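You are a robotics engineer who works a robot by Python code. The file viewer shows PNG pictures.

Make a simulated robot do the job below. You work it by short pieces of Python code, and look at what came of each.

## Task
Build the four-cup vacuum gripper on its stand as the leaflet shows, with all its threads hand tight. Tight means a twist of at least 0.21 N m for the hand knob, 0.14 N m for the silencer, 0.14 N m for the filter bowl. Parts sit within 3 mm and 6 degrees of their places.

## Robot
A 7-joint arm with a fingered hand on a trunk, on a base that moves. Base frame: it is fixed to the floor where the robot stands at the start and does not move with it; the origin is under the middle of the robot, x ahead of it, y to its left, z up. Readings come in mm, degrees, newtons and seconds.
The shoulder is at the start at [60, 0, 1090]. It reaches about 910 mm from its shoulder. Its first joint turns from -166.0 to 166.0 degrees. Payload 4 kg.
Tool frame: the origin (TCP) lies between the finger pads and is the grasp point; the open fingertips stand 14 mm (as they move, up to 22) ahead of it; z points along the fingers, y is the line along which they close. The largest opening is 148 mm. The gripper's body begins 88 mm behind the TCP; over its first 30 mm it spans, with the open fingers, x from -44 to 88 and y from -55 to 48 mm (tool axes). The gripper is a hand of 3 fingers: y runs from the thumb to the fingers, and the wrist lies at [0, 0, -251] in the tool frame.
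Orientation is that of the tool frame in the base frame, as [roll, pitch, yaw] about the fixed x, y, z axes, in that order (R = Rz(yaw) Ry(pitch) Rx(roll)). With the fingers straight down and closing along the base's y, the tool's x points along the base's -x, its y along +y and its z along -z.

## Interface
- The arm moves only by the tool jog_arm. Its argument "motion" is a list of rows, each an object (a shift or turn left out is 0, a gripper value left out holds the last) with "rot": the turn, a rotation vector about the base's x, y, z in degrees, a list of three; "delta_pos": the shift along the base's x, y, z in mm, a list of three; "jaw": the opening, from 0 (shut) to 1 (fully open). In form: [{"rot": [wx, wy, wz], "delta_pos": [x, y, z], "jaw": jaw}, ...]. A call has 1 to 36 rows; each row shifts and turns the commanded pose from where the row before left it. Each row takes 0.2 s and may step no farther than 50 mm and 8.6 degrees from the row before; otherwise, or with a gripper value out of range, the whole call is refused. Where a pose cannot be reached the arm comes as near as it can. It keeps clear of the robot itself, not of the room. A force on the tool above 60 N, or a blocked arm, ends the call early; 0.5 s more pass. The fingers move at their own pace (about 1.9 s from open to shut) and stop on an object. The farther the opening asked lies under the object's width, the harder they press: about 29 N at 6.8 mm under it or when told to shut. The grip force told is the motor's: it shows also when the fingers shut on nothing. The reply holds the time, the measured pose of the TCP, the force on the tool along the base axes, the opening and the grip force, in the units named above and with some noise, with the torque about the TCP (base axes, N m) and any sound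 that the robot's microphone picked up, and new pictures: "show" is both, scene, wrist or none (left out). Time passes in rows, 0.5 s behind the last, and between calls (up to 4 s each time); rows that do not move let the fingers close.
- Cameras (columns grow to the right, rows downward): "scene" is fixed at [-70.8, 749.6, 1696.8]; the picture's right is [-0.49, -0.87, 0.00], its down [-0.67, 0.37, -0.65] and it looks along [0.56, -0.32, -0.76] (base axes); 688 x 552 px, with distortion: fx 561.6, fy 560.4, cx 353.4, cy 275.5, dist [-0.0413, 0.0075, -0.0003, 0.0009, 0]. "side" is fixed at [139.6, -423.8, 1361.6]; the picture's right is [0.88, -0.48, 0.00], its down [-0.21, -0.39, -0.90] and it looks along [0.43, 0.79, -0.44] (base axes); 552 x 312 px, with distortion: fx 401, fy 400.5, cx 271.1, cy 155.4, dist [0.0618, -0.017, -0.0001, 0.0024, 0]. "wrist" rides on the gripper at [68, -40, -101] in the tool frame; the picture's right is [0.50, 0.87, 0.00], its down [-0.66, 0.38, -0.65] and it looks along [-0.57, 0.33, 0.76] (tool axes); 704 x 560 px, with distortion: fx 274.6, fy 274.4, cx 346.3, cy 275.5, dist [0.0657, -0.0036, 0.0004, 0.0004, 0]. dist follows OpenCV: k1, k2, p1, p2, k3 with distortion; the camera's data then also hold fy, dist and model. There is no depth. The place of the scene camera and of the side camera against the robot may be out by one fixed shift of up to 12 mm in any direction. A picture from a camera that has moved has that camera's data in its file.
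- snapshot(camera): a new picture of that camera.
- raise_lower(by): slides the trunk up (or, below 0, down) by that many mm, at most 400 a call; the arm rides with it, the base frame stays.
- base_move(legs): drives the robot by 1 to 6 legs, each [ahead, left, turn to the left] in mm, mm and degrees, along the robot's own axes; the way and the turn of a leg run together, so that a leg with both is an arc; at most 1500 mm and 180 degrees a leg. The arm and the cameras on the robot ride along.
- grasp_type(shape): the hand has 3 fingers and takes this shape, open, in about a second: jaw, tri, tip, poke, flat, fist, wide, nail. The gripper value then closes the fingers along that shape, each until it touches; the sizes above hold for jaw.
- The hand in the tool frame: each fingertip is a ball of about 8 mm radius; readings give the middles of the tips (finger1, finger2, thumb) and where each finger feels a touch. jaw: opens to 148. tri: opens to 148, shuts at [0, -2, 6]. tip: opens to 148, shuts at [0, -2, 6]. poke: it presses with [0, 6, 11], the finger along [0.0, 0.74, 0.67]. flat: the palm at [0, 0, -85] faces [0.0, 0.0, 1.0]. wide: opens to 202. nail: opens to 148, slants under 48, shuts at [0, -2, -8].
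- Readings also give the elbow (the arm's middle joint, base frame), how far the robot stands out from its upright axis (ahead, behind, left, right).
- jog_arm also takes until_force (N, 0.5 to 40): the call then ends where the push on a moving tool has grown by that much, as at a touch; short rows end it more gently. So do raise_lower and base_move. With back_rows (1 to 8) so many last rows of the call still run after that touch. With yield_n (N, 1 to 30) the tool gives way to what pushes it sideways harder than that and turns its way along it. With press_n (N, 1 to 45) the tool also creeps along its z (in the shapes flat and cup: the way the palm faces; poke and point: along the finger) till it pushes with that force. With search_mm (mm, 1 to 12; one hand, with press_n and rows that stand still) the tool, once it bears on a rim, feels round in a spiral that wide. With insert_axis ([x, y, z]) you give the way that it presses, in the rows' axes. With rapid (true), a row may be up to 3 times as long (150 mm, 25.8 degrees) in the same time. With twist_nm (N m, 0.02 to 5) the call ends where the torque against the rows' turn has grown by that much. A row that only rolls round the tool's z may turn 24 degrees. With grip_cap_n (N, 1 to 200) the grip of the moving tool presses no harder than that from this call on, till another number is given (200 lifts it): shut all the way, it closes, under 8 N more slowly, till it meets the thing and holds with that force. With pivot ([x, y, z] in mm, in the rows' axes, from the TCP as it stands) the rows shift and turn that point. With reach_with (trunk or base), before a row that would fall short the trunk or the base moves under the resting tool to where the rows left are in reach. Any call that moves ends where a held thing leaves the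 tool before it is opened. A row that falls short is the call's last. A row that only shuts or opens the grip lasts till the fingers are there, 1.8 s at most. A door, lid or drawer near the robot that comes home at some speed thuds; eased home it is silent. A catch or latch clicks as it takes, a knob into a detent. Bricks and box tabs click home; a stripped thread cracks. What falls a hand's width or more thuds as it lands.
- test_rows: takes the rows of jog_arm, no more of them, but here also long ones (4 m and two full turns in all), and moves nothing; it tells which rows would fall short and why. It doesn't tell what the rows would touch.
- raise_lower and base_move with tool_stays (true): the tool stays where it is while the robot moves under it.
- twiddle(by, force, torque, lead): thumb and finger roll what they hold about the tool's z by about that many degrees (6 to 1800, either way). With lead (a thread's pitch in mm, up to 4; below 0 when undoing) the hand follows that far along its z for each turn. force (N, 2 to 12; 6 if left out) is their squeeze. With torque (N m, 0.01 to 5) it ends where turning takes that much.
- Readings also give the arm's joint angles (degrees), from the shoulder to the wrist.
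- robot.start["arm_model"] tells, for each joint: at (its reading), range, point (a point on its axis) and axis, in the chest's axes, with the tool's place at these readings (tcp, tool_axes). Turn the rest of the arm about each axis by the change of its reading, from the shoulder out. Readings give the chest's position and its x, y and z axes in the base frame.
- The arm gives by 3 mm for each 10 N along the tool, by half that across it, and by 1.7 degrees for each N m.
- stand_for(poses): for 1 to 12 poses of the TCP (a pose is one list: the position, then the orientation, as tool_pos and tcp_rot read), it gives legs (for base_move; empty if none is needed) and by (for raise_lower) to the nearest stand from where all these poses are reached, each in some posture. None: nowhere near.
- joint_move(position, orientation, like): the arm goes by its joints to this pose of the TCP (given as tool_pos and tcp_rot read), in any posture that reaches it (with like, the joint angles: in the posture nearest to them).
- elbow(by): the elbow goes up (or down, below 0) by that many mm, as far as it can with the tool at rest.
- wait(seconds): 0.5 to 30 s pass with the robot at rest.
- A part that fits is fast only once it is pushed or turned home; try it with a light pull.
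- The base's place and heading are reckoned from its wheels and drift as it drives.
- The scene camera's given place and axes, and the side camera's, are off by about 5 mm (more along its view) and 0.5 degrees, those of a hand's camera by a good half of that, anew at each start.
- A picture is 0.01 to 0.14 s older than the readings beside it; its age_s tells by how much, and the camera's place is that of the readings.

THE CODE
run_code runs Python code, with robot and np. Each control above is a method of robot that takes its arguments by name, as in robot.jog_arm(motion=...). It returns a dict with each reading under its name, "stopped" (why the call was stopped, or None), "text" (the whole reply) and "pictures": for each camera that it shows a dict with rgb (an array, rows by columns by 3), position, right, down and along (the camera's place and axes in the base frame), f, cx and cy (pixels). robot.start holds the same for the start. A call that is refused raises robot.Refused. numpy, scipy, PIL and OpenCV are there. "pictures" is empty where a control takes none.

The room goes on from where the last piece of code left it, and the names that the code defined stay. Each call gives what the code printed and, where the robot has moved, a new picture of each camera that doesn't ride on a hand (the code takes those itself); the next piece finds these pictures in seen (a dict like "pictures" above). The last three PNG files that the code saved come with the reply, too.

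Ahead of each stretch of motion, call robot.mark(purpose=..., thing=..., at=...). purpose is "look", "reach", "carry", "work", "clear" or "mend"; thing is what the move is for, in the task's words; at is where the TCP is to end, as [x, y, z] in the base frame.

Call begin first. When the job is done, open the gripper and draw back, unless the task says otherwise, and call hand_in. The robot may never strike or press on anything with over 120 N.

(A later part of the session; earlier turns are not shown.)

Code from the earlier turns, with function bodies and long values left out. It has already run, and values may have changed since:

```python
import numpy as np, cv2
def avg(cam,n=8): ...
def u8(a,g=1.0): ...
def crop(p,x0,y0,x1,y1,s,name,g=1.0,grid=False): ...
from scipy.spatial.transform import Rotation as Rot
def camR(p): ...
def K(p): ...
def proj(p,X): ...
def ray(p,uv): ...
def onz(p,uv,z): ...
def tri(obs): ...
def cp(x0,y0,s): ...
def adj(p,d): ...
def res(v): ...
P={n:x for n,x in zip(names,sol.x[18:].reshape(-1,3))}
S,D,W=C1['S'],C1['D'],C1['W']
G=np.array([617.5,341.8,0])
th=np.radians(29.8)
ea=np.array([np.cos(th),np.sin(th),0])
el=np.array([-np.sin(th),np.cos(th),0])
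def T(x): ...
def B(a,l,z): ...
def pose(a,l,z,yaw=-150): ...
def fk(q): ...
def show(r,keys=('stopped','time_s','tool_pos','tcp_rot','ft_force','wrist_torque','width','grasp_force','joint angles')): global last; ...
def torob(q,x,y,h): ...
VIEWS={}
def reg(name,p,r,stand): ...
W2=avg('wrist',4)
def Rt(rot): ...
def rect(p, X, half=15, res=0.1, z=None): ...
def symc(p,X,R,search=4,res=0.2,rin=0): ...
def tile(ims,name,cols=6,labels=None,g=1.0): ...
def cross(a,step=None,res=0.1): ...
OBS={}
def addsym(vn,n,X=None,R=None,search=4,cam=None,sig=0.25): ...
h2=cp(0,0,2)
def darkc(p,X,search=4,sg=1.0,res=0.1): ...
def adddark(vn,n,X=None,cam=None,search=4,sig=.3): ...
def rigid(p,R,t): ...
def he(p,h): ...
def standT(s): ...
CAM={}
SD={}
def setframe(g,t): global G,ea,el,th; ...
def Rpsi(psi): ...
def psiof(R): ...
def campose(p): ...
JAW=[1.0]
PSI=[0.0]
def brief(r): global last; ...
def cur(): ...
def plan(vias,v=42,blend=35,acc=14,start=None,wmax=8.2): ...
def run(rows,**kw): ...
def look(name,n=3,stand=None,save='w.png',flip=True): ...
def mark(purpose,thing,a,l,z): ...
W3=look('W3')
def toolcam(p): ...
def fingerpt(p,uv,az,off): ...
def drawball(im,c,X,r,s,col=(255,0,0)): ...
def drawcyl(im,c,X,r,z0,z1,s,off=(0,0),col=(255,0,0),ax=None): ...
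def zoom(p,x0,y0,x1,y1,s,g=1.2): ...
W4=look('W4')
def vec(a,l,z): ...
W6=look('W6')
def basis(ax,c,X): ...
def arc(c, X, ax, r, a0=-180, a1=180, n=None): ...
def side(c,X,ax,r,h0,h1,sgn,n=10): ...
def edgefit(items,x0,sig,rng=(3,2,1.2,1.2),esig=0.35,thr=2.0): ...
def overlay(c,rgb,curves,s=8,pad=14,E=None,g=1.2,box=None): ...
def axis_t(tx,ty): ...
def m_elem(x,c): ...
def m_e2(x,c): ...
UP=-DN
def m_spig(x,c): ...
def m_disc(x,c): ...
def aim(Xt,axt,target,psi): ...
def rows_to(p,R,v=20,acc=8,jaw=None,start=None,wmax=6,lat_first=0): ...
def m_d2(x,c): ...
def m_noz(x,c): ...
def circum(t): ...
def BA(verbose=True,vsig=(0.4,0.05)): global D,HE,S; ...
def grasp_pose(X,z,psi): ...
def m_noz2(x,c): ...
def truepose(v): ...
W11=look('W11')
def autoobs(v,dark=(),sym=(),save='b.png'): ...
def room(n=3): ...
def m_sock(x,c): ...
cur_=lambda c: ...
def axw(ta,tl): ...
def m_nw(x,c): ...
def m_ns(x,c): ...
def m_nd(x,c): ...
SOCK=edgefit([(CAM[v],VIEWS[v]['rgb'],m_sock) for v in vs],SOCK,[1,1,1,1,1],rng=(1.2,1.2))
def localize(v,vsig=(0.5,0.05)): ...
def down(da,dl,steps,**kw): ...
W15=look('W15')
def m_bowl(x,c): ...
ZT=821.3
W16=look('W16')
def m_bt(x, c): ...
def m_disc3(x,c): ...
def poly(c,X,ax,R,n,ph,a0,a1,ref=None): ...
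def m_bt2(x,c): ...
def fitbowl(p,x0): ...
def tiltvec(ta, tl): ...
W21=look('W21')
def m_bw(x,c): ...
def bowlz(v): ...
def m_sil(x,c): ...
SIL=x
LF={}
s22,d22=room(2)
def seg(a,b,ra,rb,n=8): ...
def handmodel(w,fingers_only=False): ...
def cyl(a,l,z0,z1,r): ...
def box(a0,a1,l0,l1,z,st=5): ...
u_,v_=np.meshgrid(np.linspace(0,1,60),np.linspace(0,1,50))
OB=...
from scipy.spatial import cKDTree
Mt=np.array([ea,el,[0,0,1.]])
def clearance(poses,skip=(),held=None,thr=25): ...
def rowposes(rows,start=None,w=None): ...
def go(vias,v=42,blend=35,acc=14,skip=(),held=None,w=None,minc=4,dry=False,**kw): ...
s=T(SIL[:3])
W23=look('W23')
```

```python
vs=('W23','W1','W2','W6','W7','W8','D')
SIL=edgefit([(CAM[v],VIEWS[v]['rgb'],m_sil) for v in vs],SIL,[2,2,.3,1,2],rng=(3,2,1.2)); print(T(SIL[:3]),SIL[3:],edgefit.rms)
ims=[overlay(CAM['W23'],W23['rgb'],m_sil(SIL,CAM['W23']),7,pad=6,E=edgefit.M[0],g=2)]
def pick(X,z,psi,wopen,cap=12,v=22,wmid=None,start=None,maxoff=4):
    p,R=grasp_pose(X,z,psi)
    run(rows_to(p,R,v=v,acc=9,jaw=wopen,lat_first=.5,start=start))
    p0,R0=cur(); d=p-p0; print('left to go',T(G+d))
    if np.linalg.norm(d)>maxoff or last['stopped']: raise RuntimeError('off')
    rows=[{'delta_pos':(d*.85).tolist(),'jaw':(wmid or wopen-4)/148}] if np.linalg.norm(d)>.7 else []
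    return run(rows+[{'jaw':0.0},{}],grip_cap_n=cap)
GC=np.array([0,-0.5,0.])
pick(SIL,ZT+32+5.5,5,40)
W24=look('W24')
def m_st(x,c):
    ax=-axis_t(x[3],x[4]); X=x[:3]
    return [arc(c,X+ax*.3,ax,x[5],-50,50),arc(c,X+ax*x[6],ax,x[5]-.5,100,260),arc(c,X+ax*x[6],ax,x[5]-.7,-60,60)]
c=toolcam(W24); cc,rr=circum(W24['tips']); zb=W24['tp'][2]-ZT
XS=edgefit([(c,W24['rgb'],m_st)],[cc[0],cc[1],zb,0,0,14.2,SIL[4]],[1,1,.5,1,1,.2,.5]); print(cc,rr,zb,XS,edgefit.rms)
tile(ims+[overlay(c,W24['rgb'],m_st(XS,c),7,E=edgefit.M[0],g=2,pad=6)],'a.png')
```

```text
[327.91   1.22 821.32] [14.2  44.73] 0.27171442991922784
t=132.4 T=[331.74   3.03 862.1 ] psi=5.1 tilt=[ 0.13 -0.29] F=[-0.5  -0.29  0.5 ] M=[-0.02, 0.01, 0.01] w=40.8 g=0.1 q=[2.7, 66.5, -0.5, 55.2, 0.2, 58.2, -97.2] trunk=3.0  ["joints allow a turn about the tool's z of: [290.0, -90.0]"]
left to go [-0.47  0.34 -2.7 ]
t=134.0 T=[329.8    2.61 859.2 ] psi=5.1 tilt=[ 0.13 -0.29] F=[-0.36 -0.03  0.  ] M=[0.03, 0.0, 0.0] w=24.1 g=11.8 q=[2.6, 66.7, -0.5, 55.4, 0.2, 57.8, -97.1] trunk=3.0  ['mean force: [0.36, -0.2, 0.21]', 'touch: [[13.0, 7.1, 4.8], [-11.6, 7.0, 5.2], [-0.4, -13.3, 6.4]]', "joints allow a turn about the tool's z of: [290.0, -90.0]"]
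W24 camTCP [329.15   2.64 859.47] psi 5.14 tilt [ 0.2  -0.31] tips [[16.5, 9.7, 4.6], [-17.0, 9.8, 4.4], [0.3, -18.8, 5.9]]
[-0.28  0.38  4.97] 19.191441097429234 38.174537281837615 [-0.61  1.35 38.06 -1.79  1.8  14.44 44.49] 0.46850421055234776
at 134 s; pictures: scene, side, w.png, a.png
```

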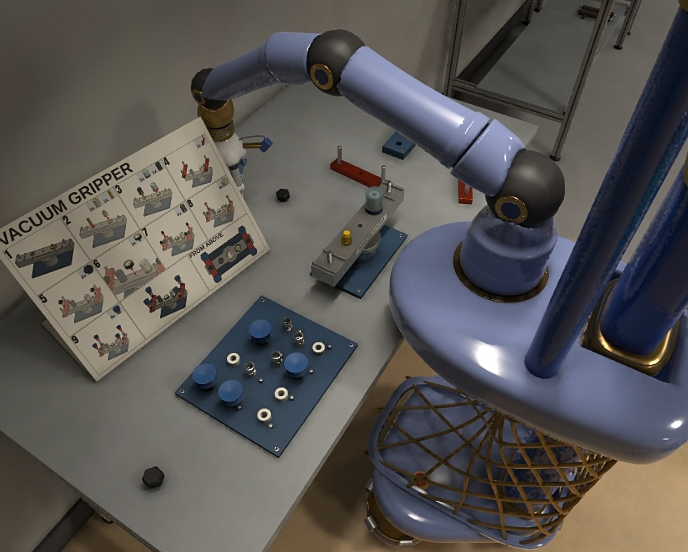

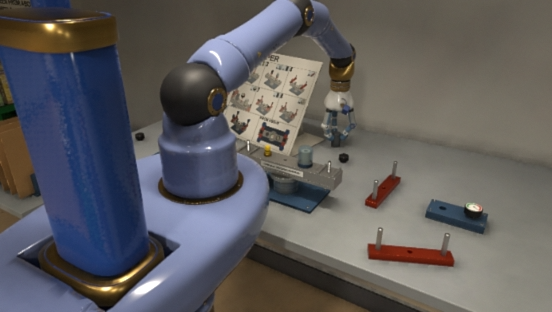

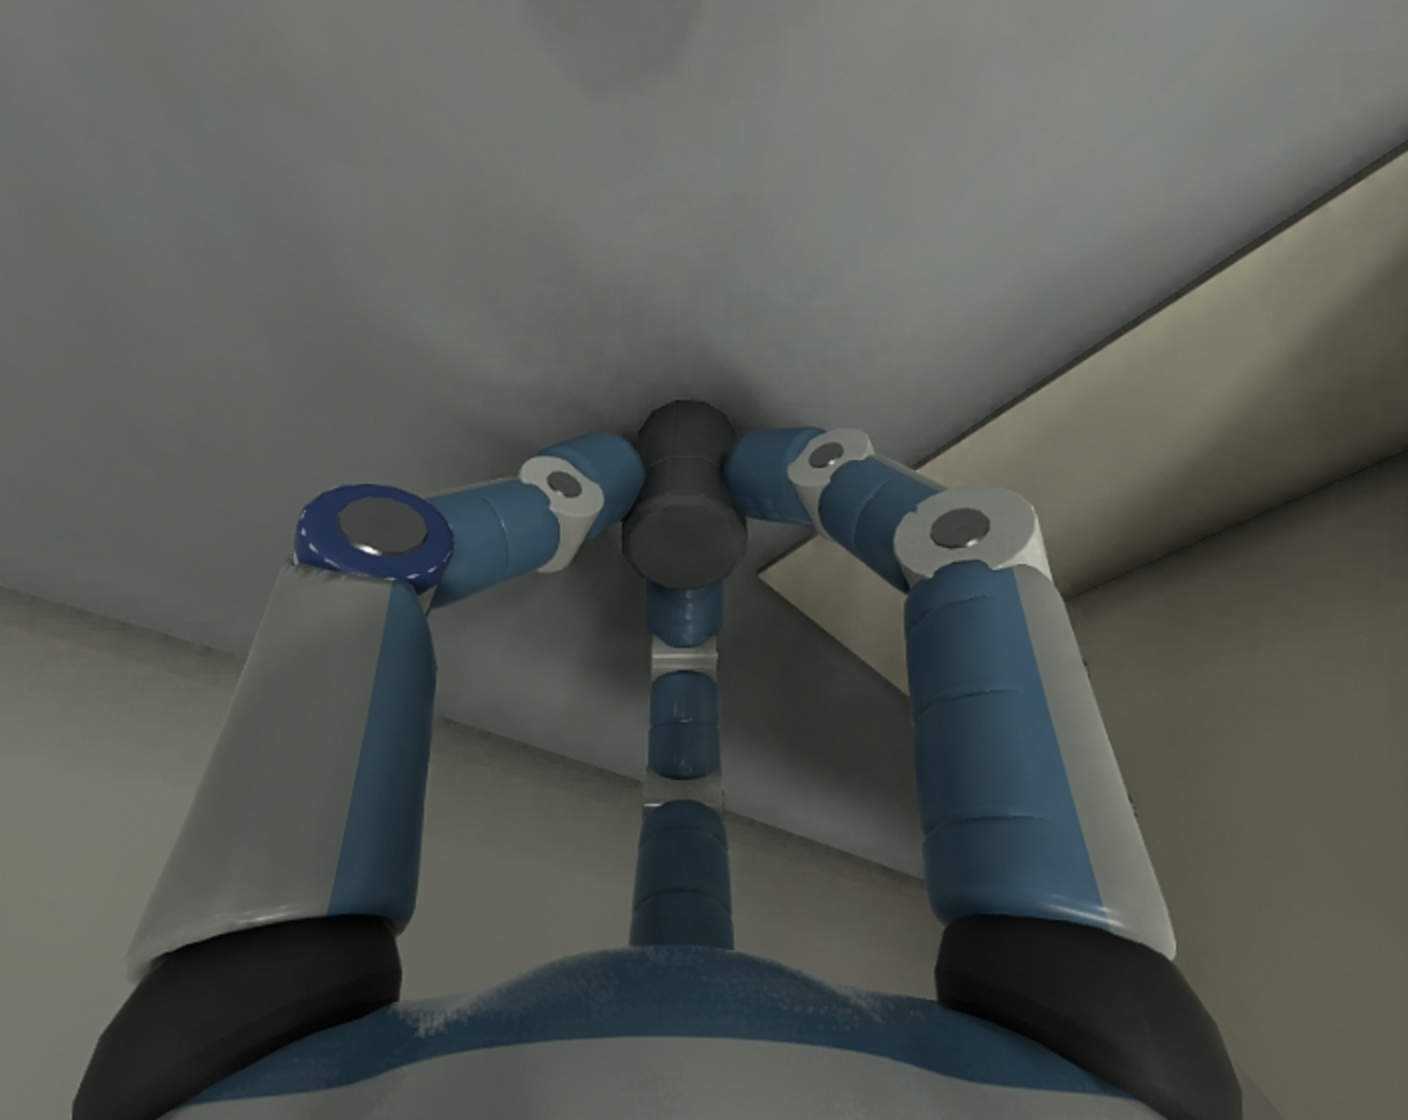

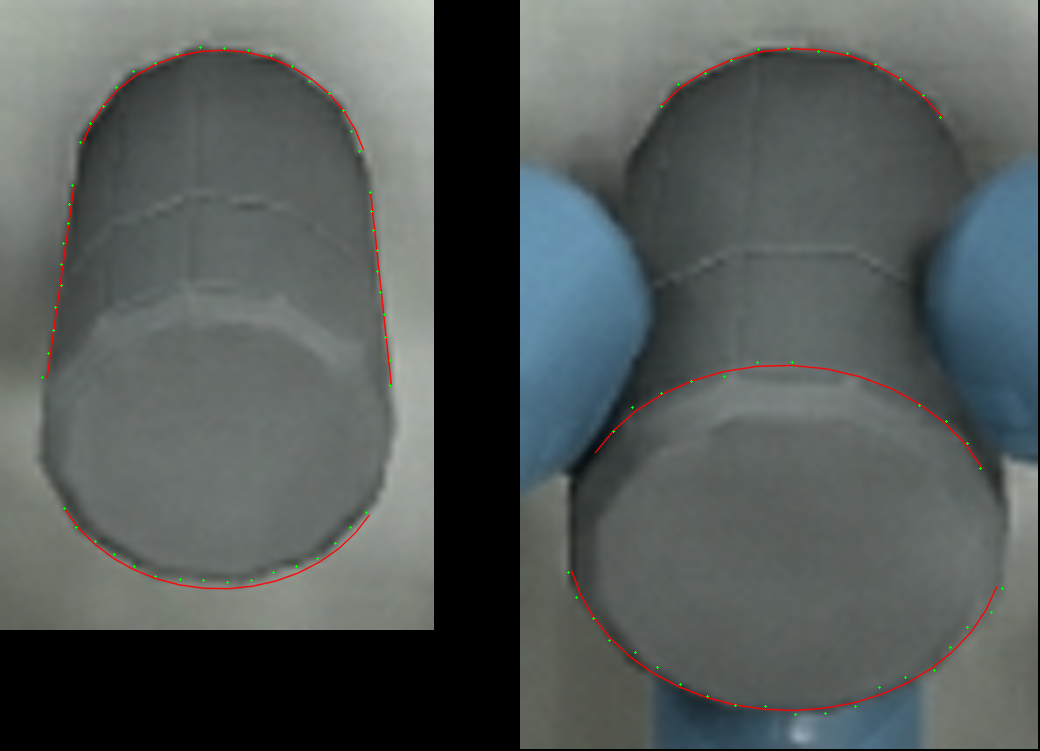

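```python
SOCK=edgefit([(CAM[v],VIEWS[v]['rgb'],m_sock) for v in ('W12','W1','W2')],SOCK,[1,1,1,1,1],rng=(1.5,1.2)); s=T(SOCK[:3]); print('sock',s,SOCK[3:])
del OB['sil']; q=T(W24['tp'])
held=seg([0,0,-5],[0,0,26],14,14)
mark('carry','silencer',s[0],s[1],956)
go([(q[0]-6,q[1]-5,900,5),(190,-15,975,10),(45,45,1005,20),(s[0],s[1],992,22)],blend=[25,60,30],held=held,w=28)
W25=look('W25'); autoobs('W25',['ps2','ts1'],['ghole','sp1']); localize('W25')
```

```text
sock [ -1.34  54.51 918.45] [10.54  7.82]
13 rows; clearance {'leaflet': (20.6, 0), 'noz': (14.0, 38)}
t=137.1 T=[  0.06  57.73 993.  ] psi=21.8 tilt=[0.28 0.11] F=[ 0.34 -0.42 -0.3 ] M=[-0.01, -0.03, 0.0] w=24.2 g=12.2 q=[0.5, 5.6, 6.1, 138.5, -0.8, 35.7, -104.7] trunk=3.0  ['touch: [[12.5, 6.5, 4.5], [-10.8, 8.8, 5.9], [0.3, -13.8, 5.5]]', "joints allow a turn about the tool's z of: [280.0, -70.0]"]
W25 camTCP [ -0.61  56.99 991.28] psi 21.87 tilt [0.28 0.22] tips [[16.5, 9.7, 4.6], [-17.0, 9.8, 4.4], [0.3, -18.8, 5.9]]
loc W25 [ 0.19 -0.72  0.68 -0.02  0.01  0.08] max res 10.4
at 137 s; pictures: scene, side, w.png, b.png
```

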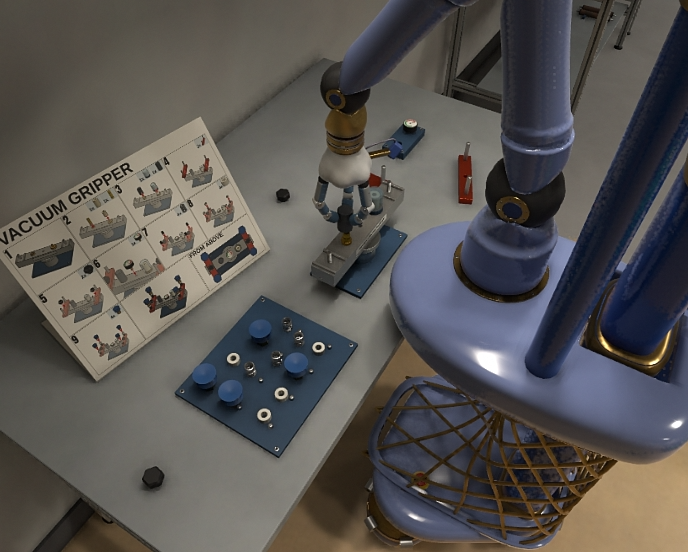

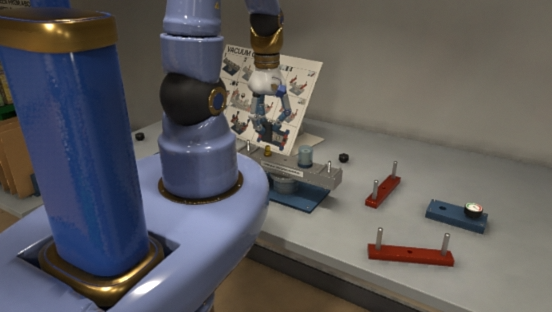

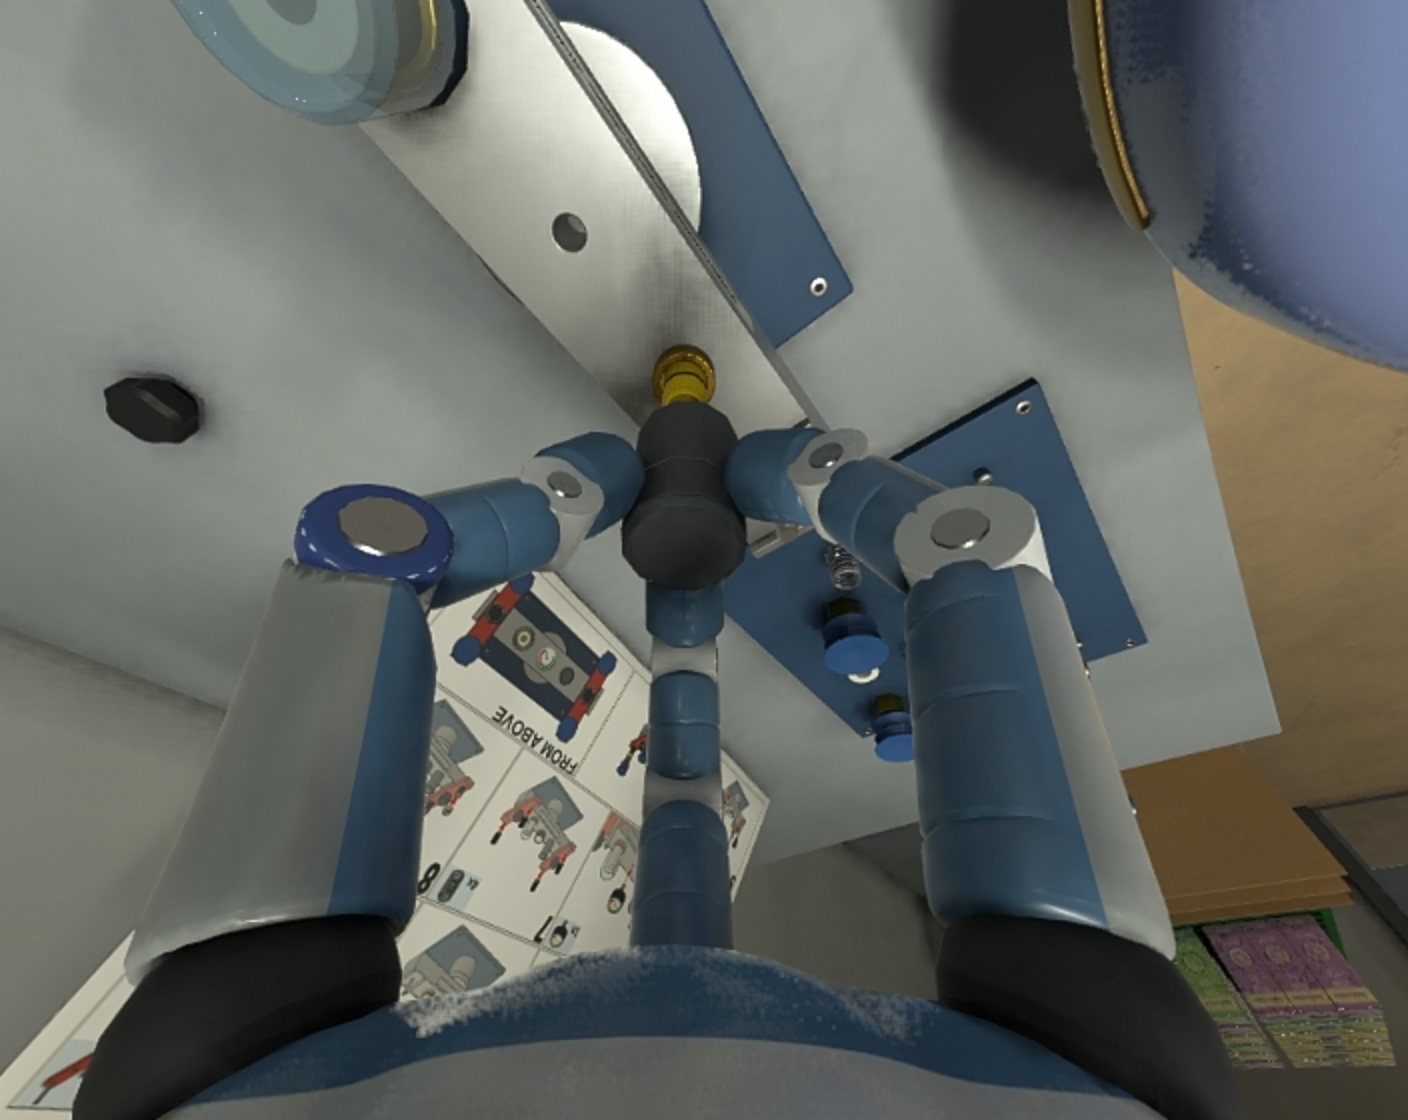

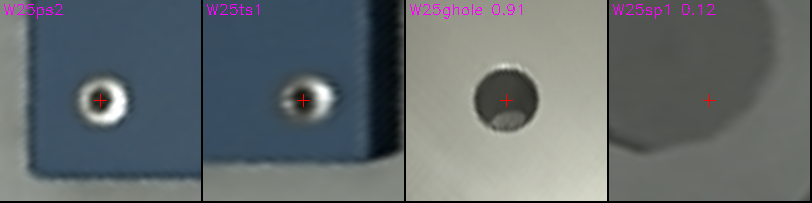

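```python
del OBS[('W25','sp1')]; localize('W25')
def m_s2(x,c):
    ax=-axis_t(x[3],x[4]); X=x[:3]
    return [poly(c,X,ax,x[6],12,x[5],-52,52),poly(c,X+ax*x[7],ax,x[6],12,x[5],-60,60)[::2],poly(c,X+ax*x[8],ax,x[6],12,x[5],92,268)[::2]]
def m_s3(x,c): q=m_s2(x,c); return [q[0],q[2]]
def bestfit(items,x0,sig,k,vals,**kw):
    best=None
    for v in vals:
        y=np.array(x0,float); y[k]=v; x=edgefit(items,y,sig,**kw); sc=edgefit.rms/np.sqrt(np.mean(np.concatenate([m[2] for m in edgefit.M])**2)+1e-9)/max(.2,np.mean(np.concatenate([m[2]>0 for m in edgefit.M])))
        if best is None or sc<best[0]: best=(sc,x,edgefit.M,edgefit.rms)
    edgefit.M=best[2]; edgefit.rms=best[3]; return best[1]
c=toolcam(W24)
x24=bestfit([(c,W24['rgb'],m_s3)],[-.3,.5,38.2,0,0,0,14.5,30,43],[.4,.4,.3,.5,.5,8,.5,.01,1.5],5,(0,10,20),rng=(2,1.5,1.2)); print(x24,edgefit.rms)
ims=[overlay(c,W24['rgb'],m_s3(x24,c),7,E=edgefit.M[0],g=2,pad=6)]
def fitsil(p,x0):
    c=toolcam(p); x=edgefit([(c,p['rgb'],m_s3)],x0,[1,1,.3,2,2,5,.01,.01,.01],rng=(2,1.2,1.2)); print(x,edgefit.rms)
    return x,overlay(c,p['rgb'],m_s3(x,c),7,E=edgefit.M[0],g=1.6,pad=6)
XS,im=fitsil(W25,x24); tile(ims+[im],'a.png')
p,R=aim(XS[:3],axis_t(XS[3],XS[4]),np.r_[SOCK[:2],924],22)
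run(rows_to(p,R,v=10,acc=5,start=truepose('W25'),lat_first=.3))
W26=look('W26'); autoobs('W26',['ps2','ts1'],['ghole'],save=None); localize('W26')
XS,im=fitsil(W26,XS); tp,R=truepose('W26'); a_=R@axis_t(XS[3],XS[4])
print('off',T(tp+R@XS[:3])-T(SOCK[:3]),np.degrees([a_@ea,a_@el]))
```

```text
loc W25 [ 0.21 -0.7   0.73 -0.02  0.01  0.03] max res 1.0
[-0.38  1.27 38.11  0.1   0.77 13.83 14.61 30.   43.23] 0.3003149279174776
[-0.55  1.35 38.12  0.37  0.7  14.66 14.61 30.   43.23] 0.3601764634074135
t=138.4 T=[ -0.27  52.55 963.  ] psi=21.9 tilt=[ 0.3 -0.2] F=[-0.04  0.14  0.3 ] M=[-0.02, -0.04, 0.0] w=24.2 g=11.8 q=[0.4, 10.1, 5.6, 140.5, -2.7, 29.1, -103.6] trunk=3.0  ['touch: [[12.5, 6.6, 4.9], [-12.2, 7.8, 4.6], [0.3, -14.2, 6.3]]', "joints allow a turn about the tool's z of: [340.0, -130.0]"]
W26 camTCP [ -2.7   52.64 963.68] psi 21.87 tilt [ 0.43 -0.27] tips [[16.5, 9.7, 4.6], [-17.0, 9.8, 4.4], [0.3, -18.8, 5.9]]
loc W26 [ 0.61 -0.46 -0.48 -0.04 -0.03  0.01] max res 0.6
[-0.37  1.46 38.21  0.82  0.78 14.71 14.61 30.   43.23] 0.3457076957483622
off [-0.95 -1.37  6.49] [-0.61  0.1 ]
at 138 s; pictures: scene, side, a.png, w.png
```

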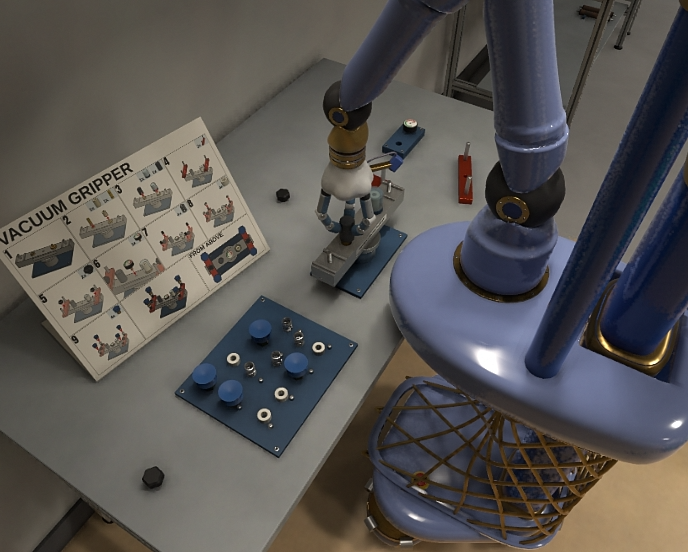

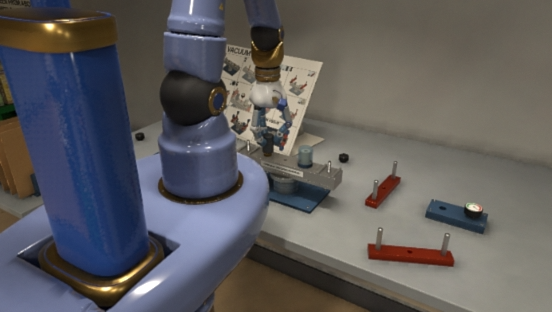

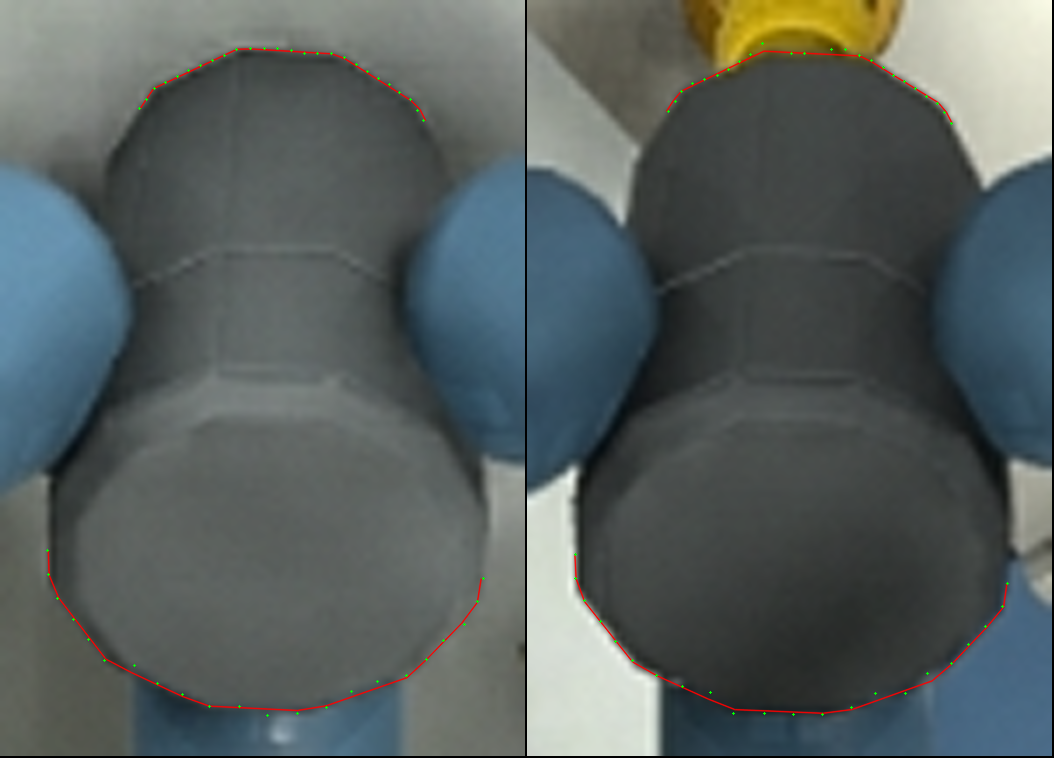

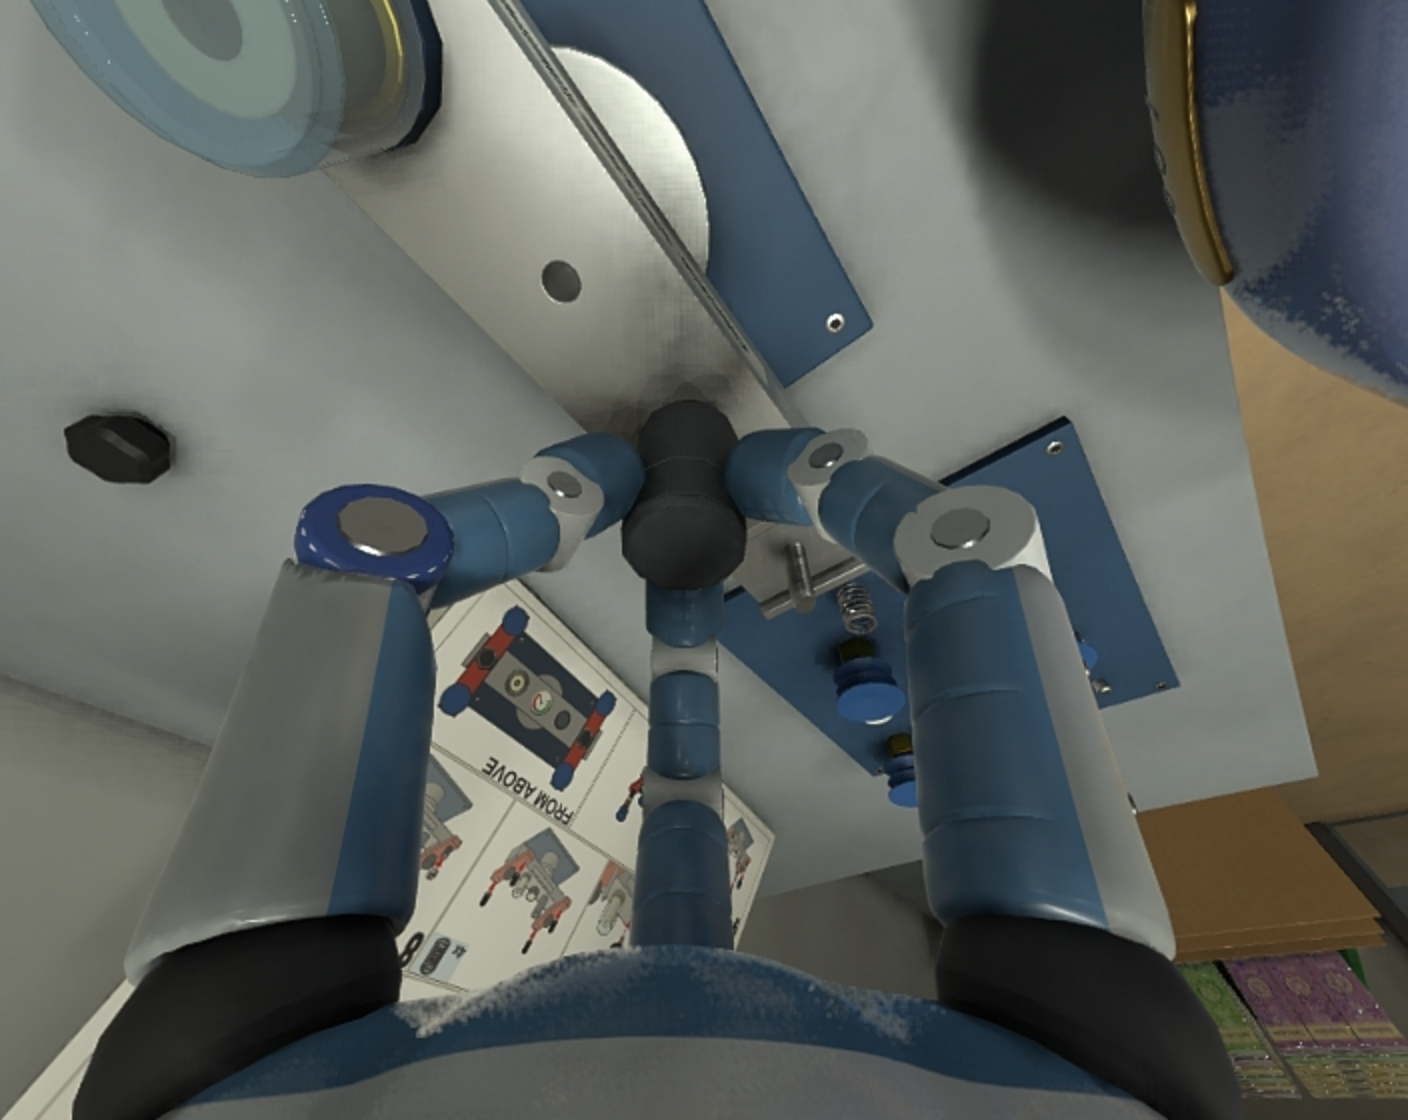

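```python
down(0.8,1.15,[1,1.5,1.5,1.5,1.2,1.2,1.2,1.2,1.2,1.2],until_force=4)
W27=look('W27',save=None); autoobs('W27',['ps2','ts1'],['ghole'],save=None); localize('W27')
XS,im=fitsil(W27,XS); tp,R=truepose('W27'); a_=R@axis_t(XS[3],XS[4])
print('off',T(tp+R@XS[:3])-T(SOCK[:3]),np.degrees([a_@ea,a_@el])); tile([im],'a.png')
```

```text
t=140.2 T=[  0.28  54.19 956.4 ] psi=21.9 tilt=[ 0.3 -0.2] F=[-0.54  1.09 -0.7 ] M=[0.0, 0.03, -0.03] w=24.2 g=12.5 q=[0.2, 11.3, 5.6, 140.6, -3.1, 27.8, -103.0] trunk=3.0 stopped in row 7: the force on the tool changed by as much as was asked; the commanded pose now lies on the row's line, as far along as the tool got ['touch: [[12.1, 7.3, 5.5], [-11.8, 8.2, 5.2], [-0.3, -12.7, 5.6]]', "joints allow a turn about the tool's z of: [340.0, -130.0]", "stopped in row 7: the force on the tool changed by as much as was asked; the commanded pose now lies on the row's line, as far along as the tool got"]
W27 camTCP [ -1.05  53.87 954.89] psi 21.91 tilt [ 0.46 -0.37] tips [[16.5, 9.7, 4.6], [-17.0, 9.8, 4.4], [-1.1, -17.7, 5.2]]
loc W27 [-0.22 -0.82  1.13 -0.01  0.03  0.02] max res 0.7
[-0.28  1.41 38.31  1.27  0.01 14.13 14.61 30.   43.23] 0.23842810068842643
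off [-0.35 -0.07 -0.77] [-0.75 -0.83]
at 140 s; pictures: scene, side, a.png
```

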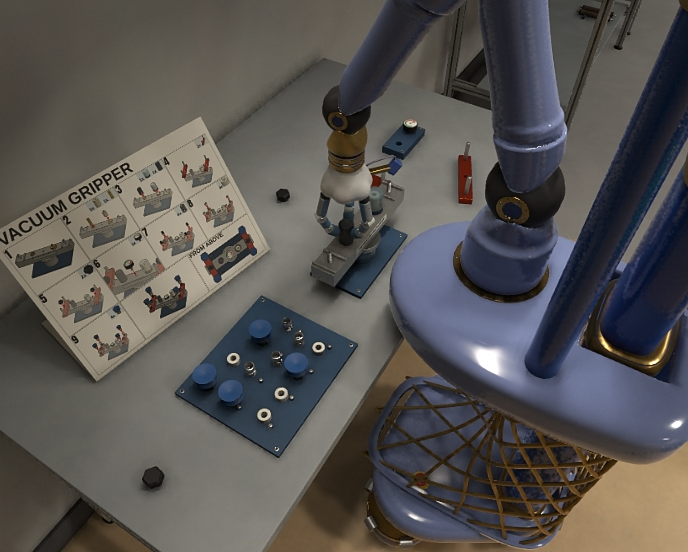

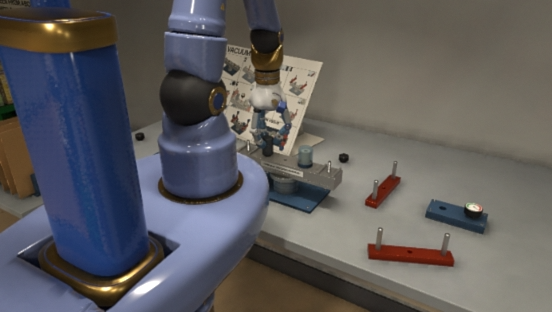

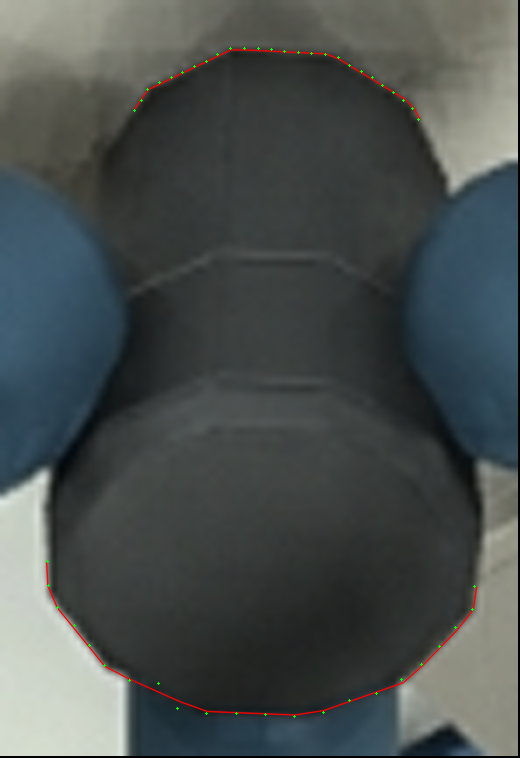

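```python
mark('work','silencer',-1,54,951)
r=brief(robot.twiddle(by=1440,force=8,torque=0.2,lead=1.5))
W28=look('W28')
```

```text
t=210.3 T=[  0.5   53.95 951.3 ] psi=181.7 tilt=[-0.78 -0.72] F=[ 0.28  0.3  -0.5 ] M=[0.01, 0.04, -0.01] w=34.3 g=0.0 q=[-29.8, 14.4, -26.3, 139.6, 12.1, 28.8, 82.8] trunk=3.0 the twist at the wrist rose to the torque asked for ['mean force: [1.05, -0.63, 0.17]', 'fingers rolled: 1160.0', 'strokes: 8', 'stopped: the twist at the wrist rose to the torque asked for']
W28 camTCP [  0.42  53.99 950.66] psi -178.37 tilt [-0.8  -0.56] tips [[20.8, 12.6, 6.5], [-20.6, 13.1, 6.1], [-0.1, -24.8, 6.2]]
at 210 s; pictures: scene, side, w.png
```

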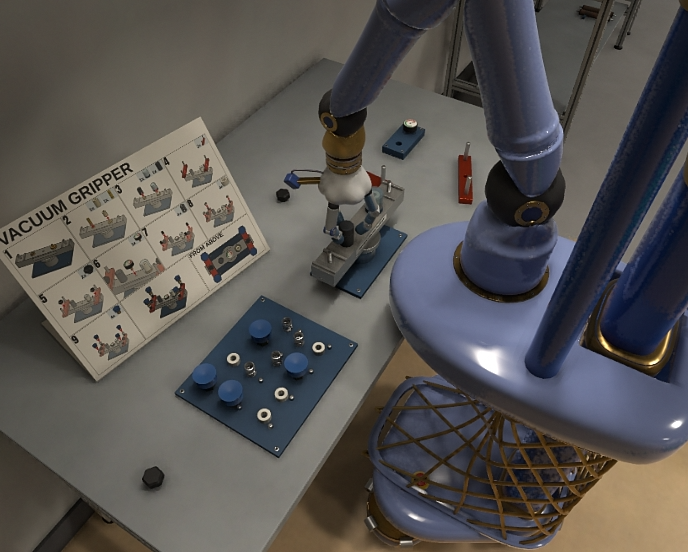

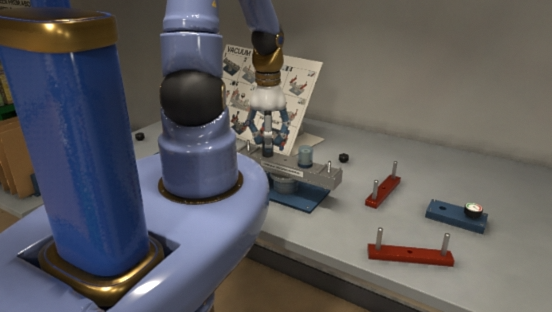

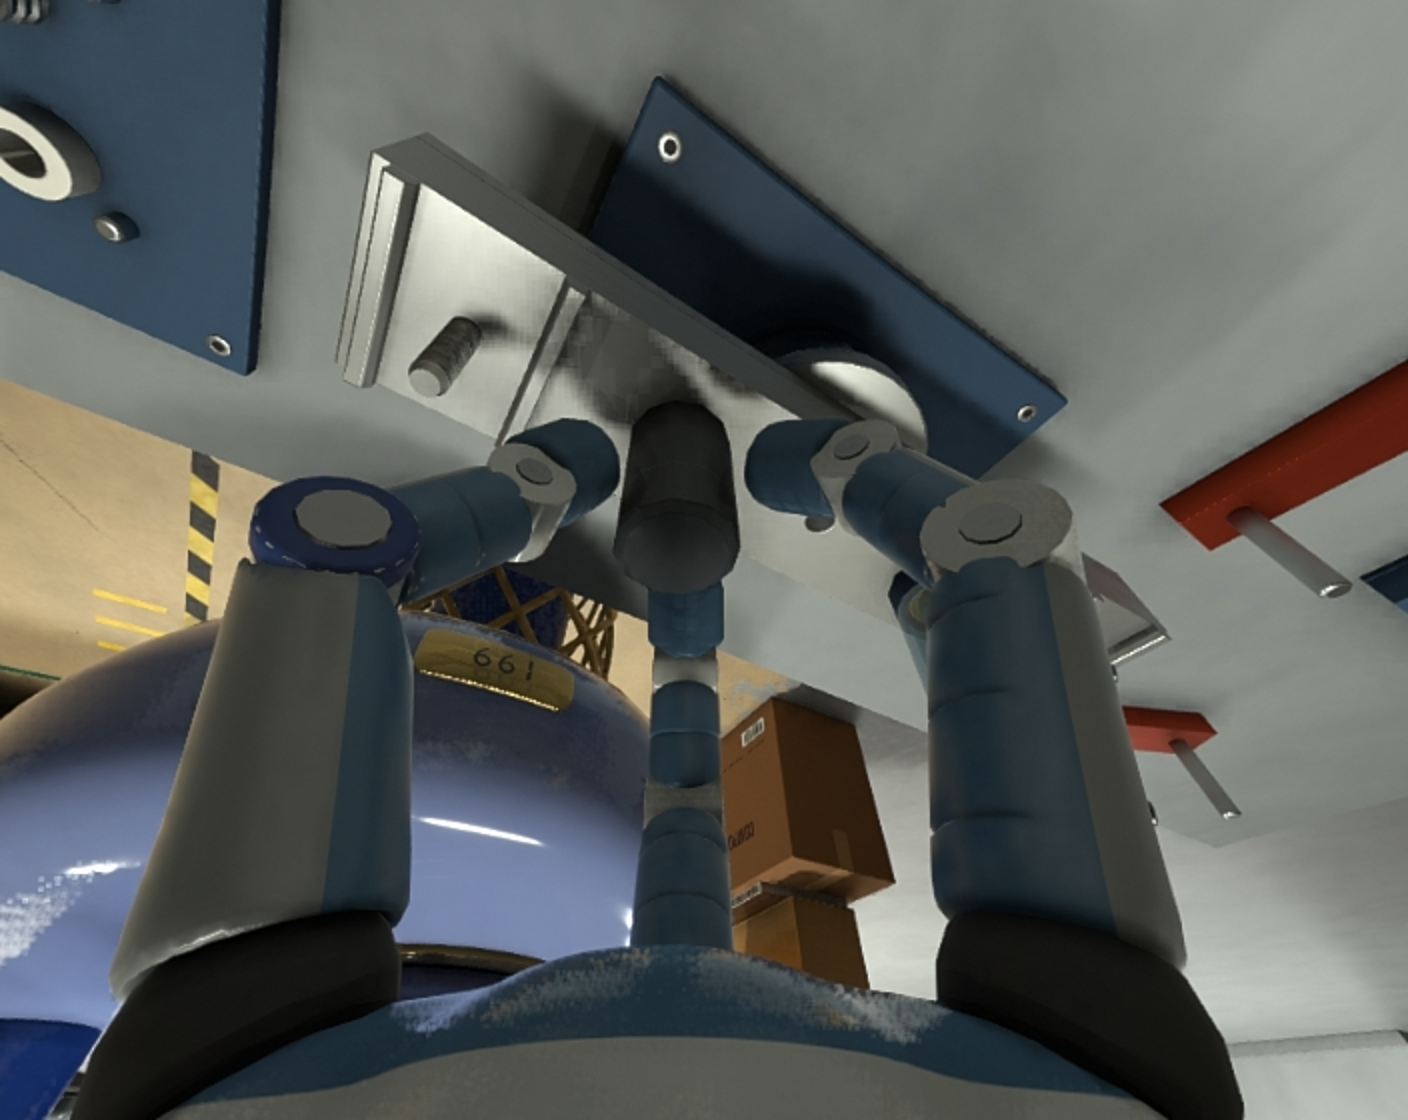

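```python
PSI[0]=-178.3; JAW[0]=34.3/148
autoobs('W28',['ps3','ps4','ts1'],[],save=None)
for n,xy in {'Bnear':(1335,591),'A1':(1232,815),'studLtop':(426,382)}.items(): OBS[('W28',n)]=(np.array(h2(*xy)),0.5)
OBS[('W26','studLtop')]=(np.array(h2(804,606)),0.6)
BA()
for n in ['ghole','spig','sock','studRtop','studLtop','A1','A2','Ah','Bh','Bnear','Bfar','knob1']: print(n,T(P[n]),SD[n])
def m_sw(x,c):
    X=x[:3]; return [poly(c,X,UP,14.61,12,x[3],-60,60),poly(c,X+UP*43.23,UP,14.61,12,x[3],92,268)[::2]]
x=bestfit([(CAM['W28'],W28['rgb'],m_sw)],np.r_[SOCK[:2],913.5,0],[.3,.3,3,8],3,(0,10,20),rng=(3,2,1.2)); print('silencer bottom',T(x[:3]),edgefit.rms)
ims=[overlay(CAM['W28'],W28['rgb'],m_sw(x,CAM['W28']),6,E=edgefit.M[0],pad=6,g=1.6)]
tile(ims,'a.png')
# top views of the seats
def topview(v,X,half,res=.1,g=1.0):
    a=u8(rect(CAM[v],X,half,res),g).copy(); n=a.shape[0]//2
    for k in range(-half//10*10,half+1,10):
        q=int(n+k/res); cv2.line(a,(q,0),(q,12),(255,0,0)); cv2.line(a,(0,q),(12,q),(255,0,0))
    return cross(a)
R0=np.r_[P['studRtop'][:2],912.8]; L0=np.r_[P['studLtop'][:2],912.8]
tile([topview('W8',R0,32),topview('W6',R0,32),topview('W28',L0,32),topview('W1',L0,32)],'b.png',2)
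```

```text
HE [ 2.26 -0.97  0.4  -0.17  0.08  0.14] sd [0.2  0.62 0.71 0.05 0.05 0.04] ST {0: array([ 0.51, -6.93, -0.93]), 1: array([-0.44, -1.5 , -0.02])} rms 0.5672281638533255
W1 [-0.   -0.    0.81  0.02  0.   -0.  ] {'studLtop': [0.4, 1.9]}
W12 [-0.53  0.94 -0.48  0.03 -0.   -0.07] {}
W20 [ 0.86 -0.01  0.28  0.01 -0.03 -0.02] {}
W26 [ 0.42 -0.24 -0.72 -0.04 -0.04  0.  ] {'studLtop': [0.3, -1.4]}
W27 [-0.25 -0.52  0.68 -0.    0.05  0.02] {}
W8 [ 0.09  0.21 -0.61 -0.01  0.   -0.03] {}
ghole [ -1.72   2.52 912.42] [0.17 0.15 0.98]
spig [ -2.02 -52.27 934.73] [0.34 0.32 1.12]
sock [ -1.52  54.67 918.46] [0.34 0.41 1.18]
studRtop [  -1.74 -114.97  939.87] [0.27 0.22 0.98]
studLtop [ -1.85 114.66 939.75] [0.26 0.3  0.97]
A1 [ -68.33 -391.58  885.54] [0.49 0.6  0.98]
A2 [-119.7  -278.07  885.52] [0.75 0.64 0.99]
Ah [ -93.4  -335.27  836.52] [0.7  0.61 1.  ]
Bh [ 122.98 -216.6   836.46] [0.27 0.3  0.98]
Bnear [  61.12 -211.39  885.56] [0.31 0.3  0.98]
Bfar [ 184.55 -221.77  885.57] [0.31 0.31 0.97]
knob1 [237.12 -61.48 838.3 ] [0.84 0.64 1.22]
silencer bottom [ -1.56  54.7  913.4 ] 0.21952307772394875
at 210 s; pictures: a.png, b.png
```

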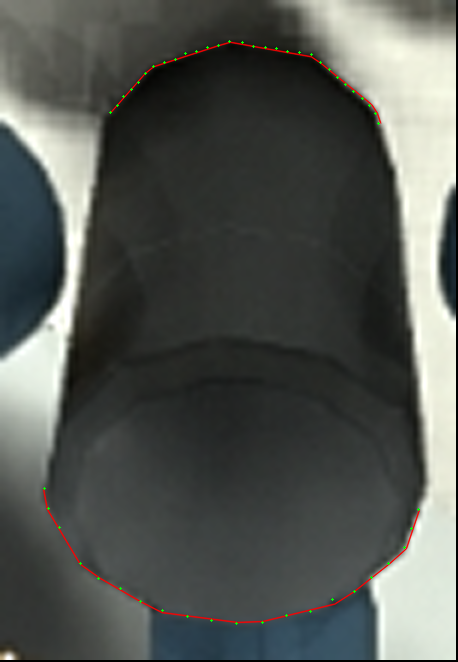

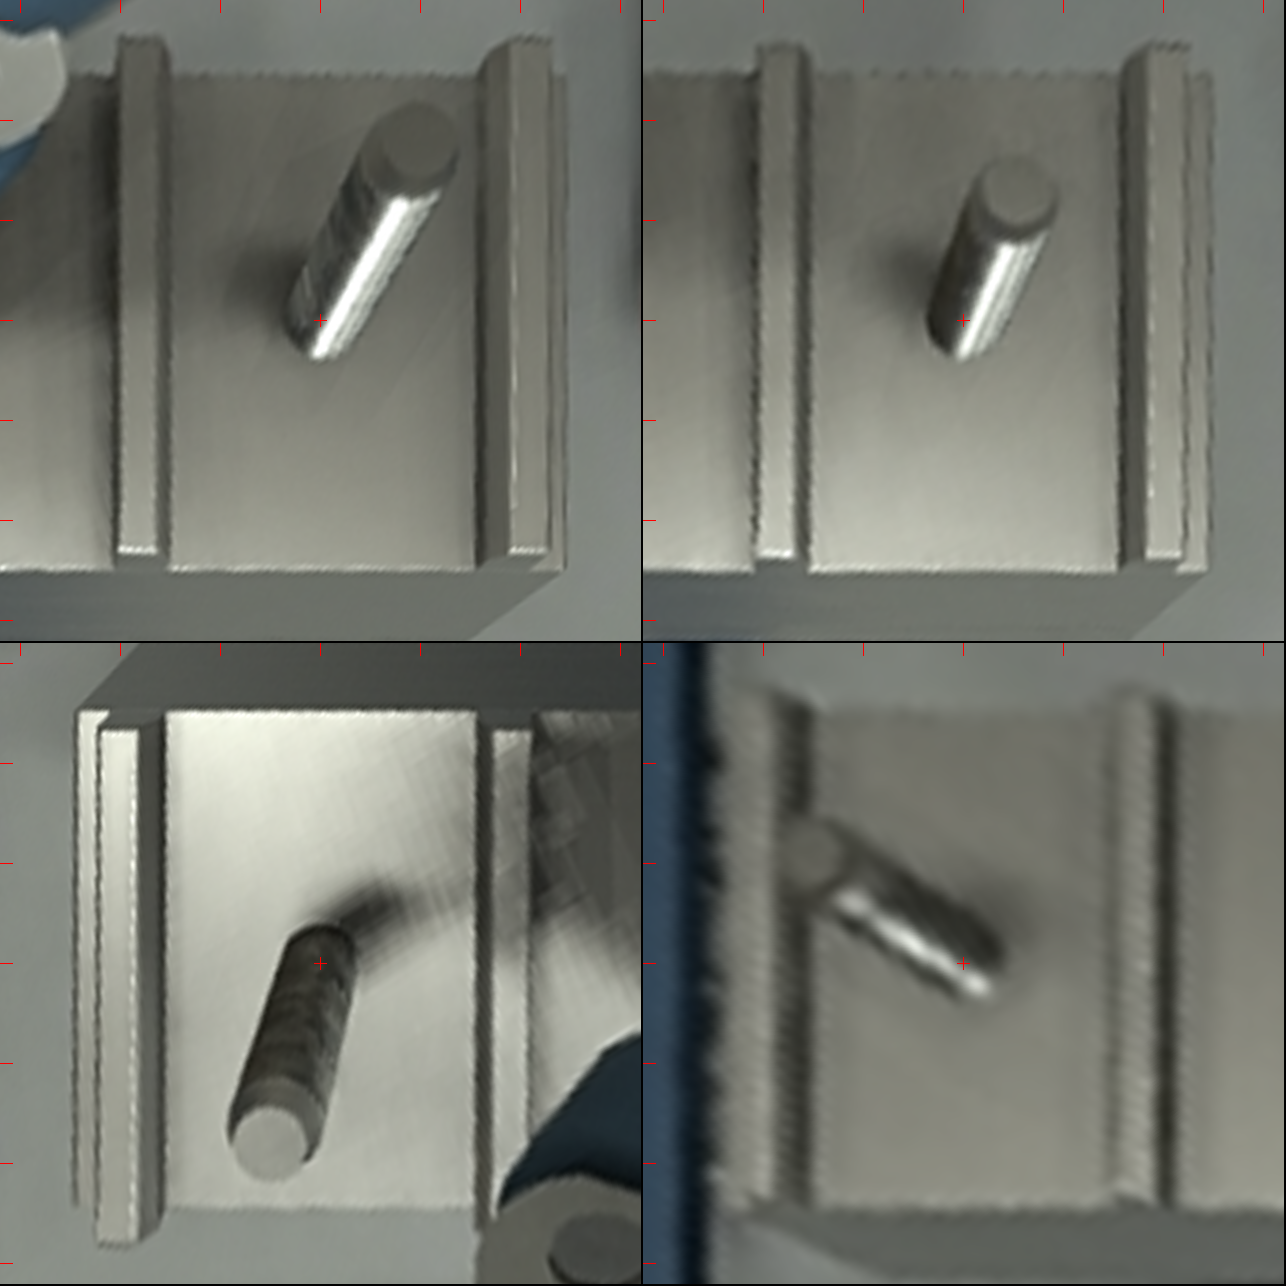

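```python
def armframe(x): return x[:3],Rot.from_euler('z',np.degrees(th)+x[3],degrees=True).as_matrix()@Rot.from_rotvec(np.radians([x[4],x[5],0])).as_matrix()
def ln(a,b,n=10): return np.linspace(np.array(a,float),np.array(b,float),n)
ARM=dict(L=79.,W=15.,H=16.,P=62.,PH=49.,PR=5.,RH=4.6)
def armcurves(X,R,c,dim=None,hole=True):
    d=dim or ARM; L,Wd,H,Pp,PH,PR=d['L'],d['W'],d['H'],d['P'],d['PH'],d['PR']
    cc=R.T@(c['position']-X); out=[]; w=lambda q:X+q@R.T; up=R[:,2]
    for s in (1,-1):
        z=-H+.3 if cc[1]*s>Wd else -.3
        out.append(w(ln([-L+3,s*Wd,z],[L-3,s*Wd,z],26)))
        z=-H+.3 if cc[0]*s>L else -.3
        out.append(w(ln([s*L,-Wd+2,z],[s*L,Wd-2,z],6)))
        b=X+R@np.array([s*Pp,0,0])
        out+=[side(c,b,up,PR,8,PH-3,1,7),side(c,b,up,PR,8,PH-3,-1,7),arc(c,b+up*(PH-.7),up,PR-.3,110,250,7)]
    if hole: out.append(arc(c,X,up,d['RH'],n=20))
    return out
def occl(c,v,pts,w=None,grow=1.5):
    """True where the hand hides the point in view v."""
    p=VIEWS[v]; tp,R=truepose(v); w=2*(np.mean([np.hypot(*t[:2]) for t in p['tips']])-8); H=handmodel(w,True); H=np.vstack([H,[[0,0,-112,44]]])
    X=tp+H[:,:3]@R.T-c['position']; d=pts-c['position']; L=np.linalg.norm(d,axis=1); d=d/L[:,None]
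    t=np.clip(d@X.T,0,L[:,None]); dist=np.sqrt(np.maximum((X**2).sum(1)[None]-2*t*(d@X.T)+t*t,0))
    uv=proj(c,pts); inside=(uv[:,0]>3)&(uv[:,0]<700)&(uv[:,1]>3)&(uv[:,1]<470)&((pts-c['position'])@c['along']>10)
    return (dist<H[:,3][None]+grow).any(1)|~inside
def masked(fn,x0,c,v):
    ms=[~occl(c,v,q) for q in fn(x0,c)]; runs=[]
    for i,m in enumerate(ms):
        idx=np.where(m)[0]
        for g in np.split(idx,np.where(np.diff(idx)>1)[0]+1):
            if len(g)>=2: runs.append((i,g))
    def f(x,c):
        q=fn(x,c); return [q[i][g] for i,g in runs]
    return f
def m_arm(x,c): return armcurves(*armframe(x),c,dict(zip(ARM,x[6:])))
x0=np.r_[P['Bh'],-4.8,0,0,list(ARM.values())]
vs=('W7','W8','W9','W10','W21','W6','W2')
its=[(CAM[v],VIEWS[v]['rgb'],masked(m_arm,x0,CAM[v],v)) for v in vs]
x=edgefit(its,x0,[1,1,1,1,.01,.01,3,2,1,1,1,1,1],rng=(4,2.5,1.5,1.2)); print(T(x[:3]),x[3:],edgefit.rms); XARMB=x
ARM=dict(zip(ARM,x[6:]))
tile([overlay(c,im,f(x,c),3,pad=6,E=E,g=1.2) for (c,im,f),E in list(zip(its,edgefit.M))[1:5]],'a.png',2)
```

```text
[ 123.11 -216.57  835.95] [-4.77 -0.01 -0.01 79.91 15.09 15.56 62.01 50.17  4.96  4.73] 0.3994504461225755
at 210 s; pictures: none, as the robot has not moved
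```

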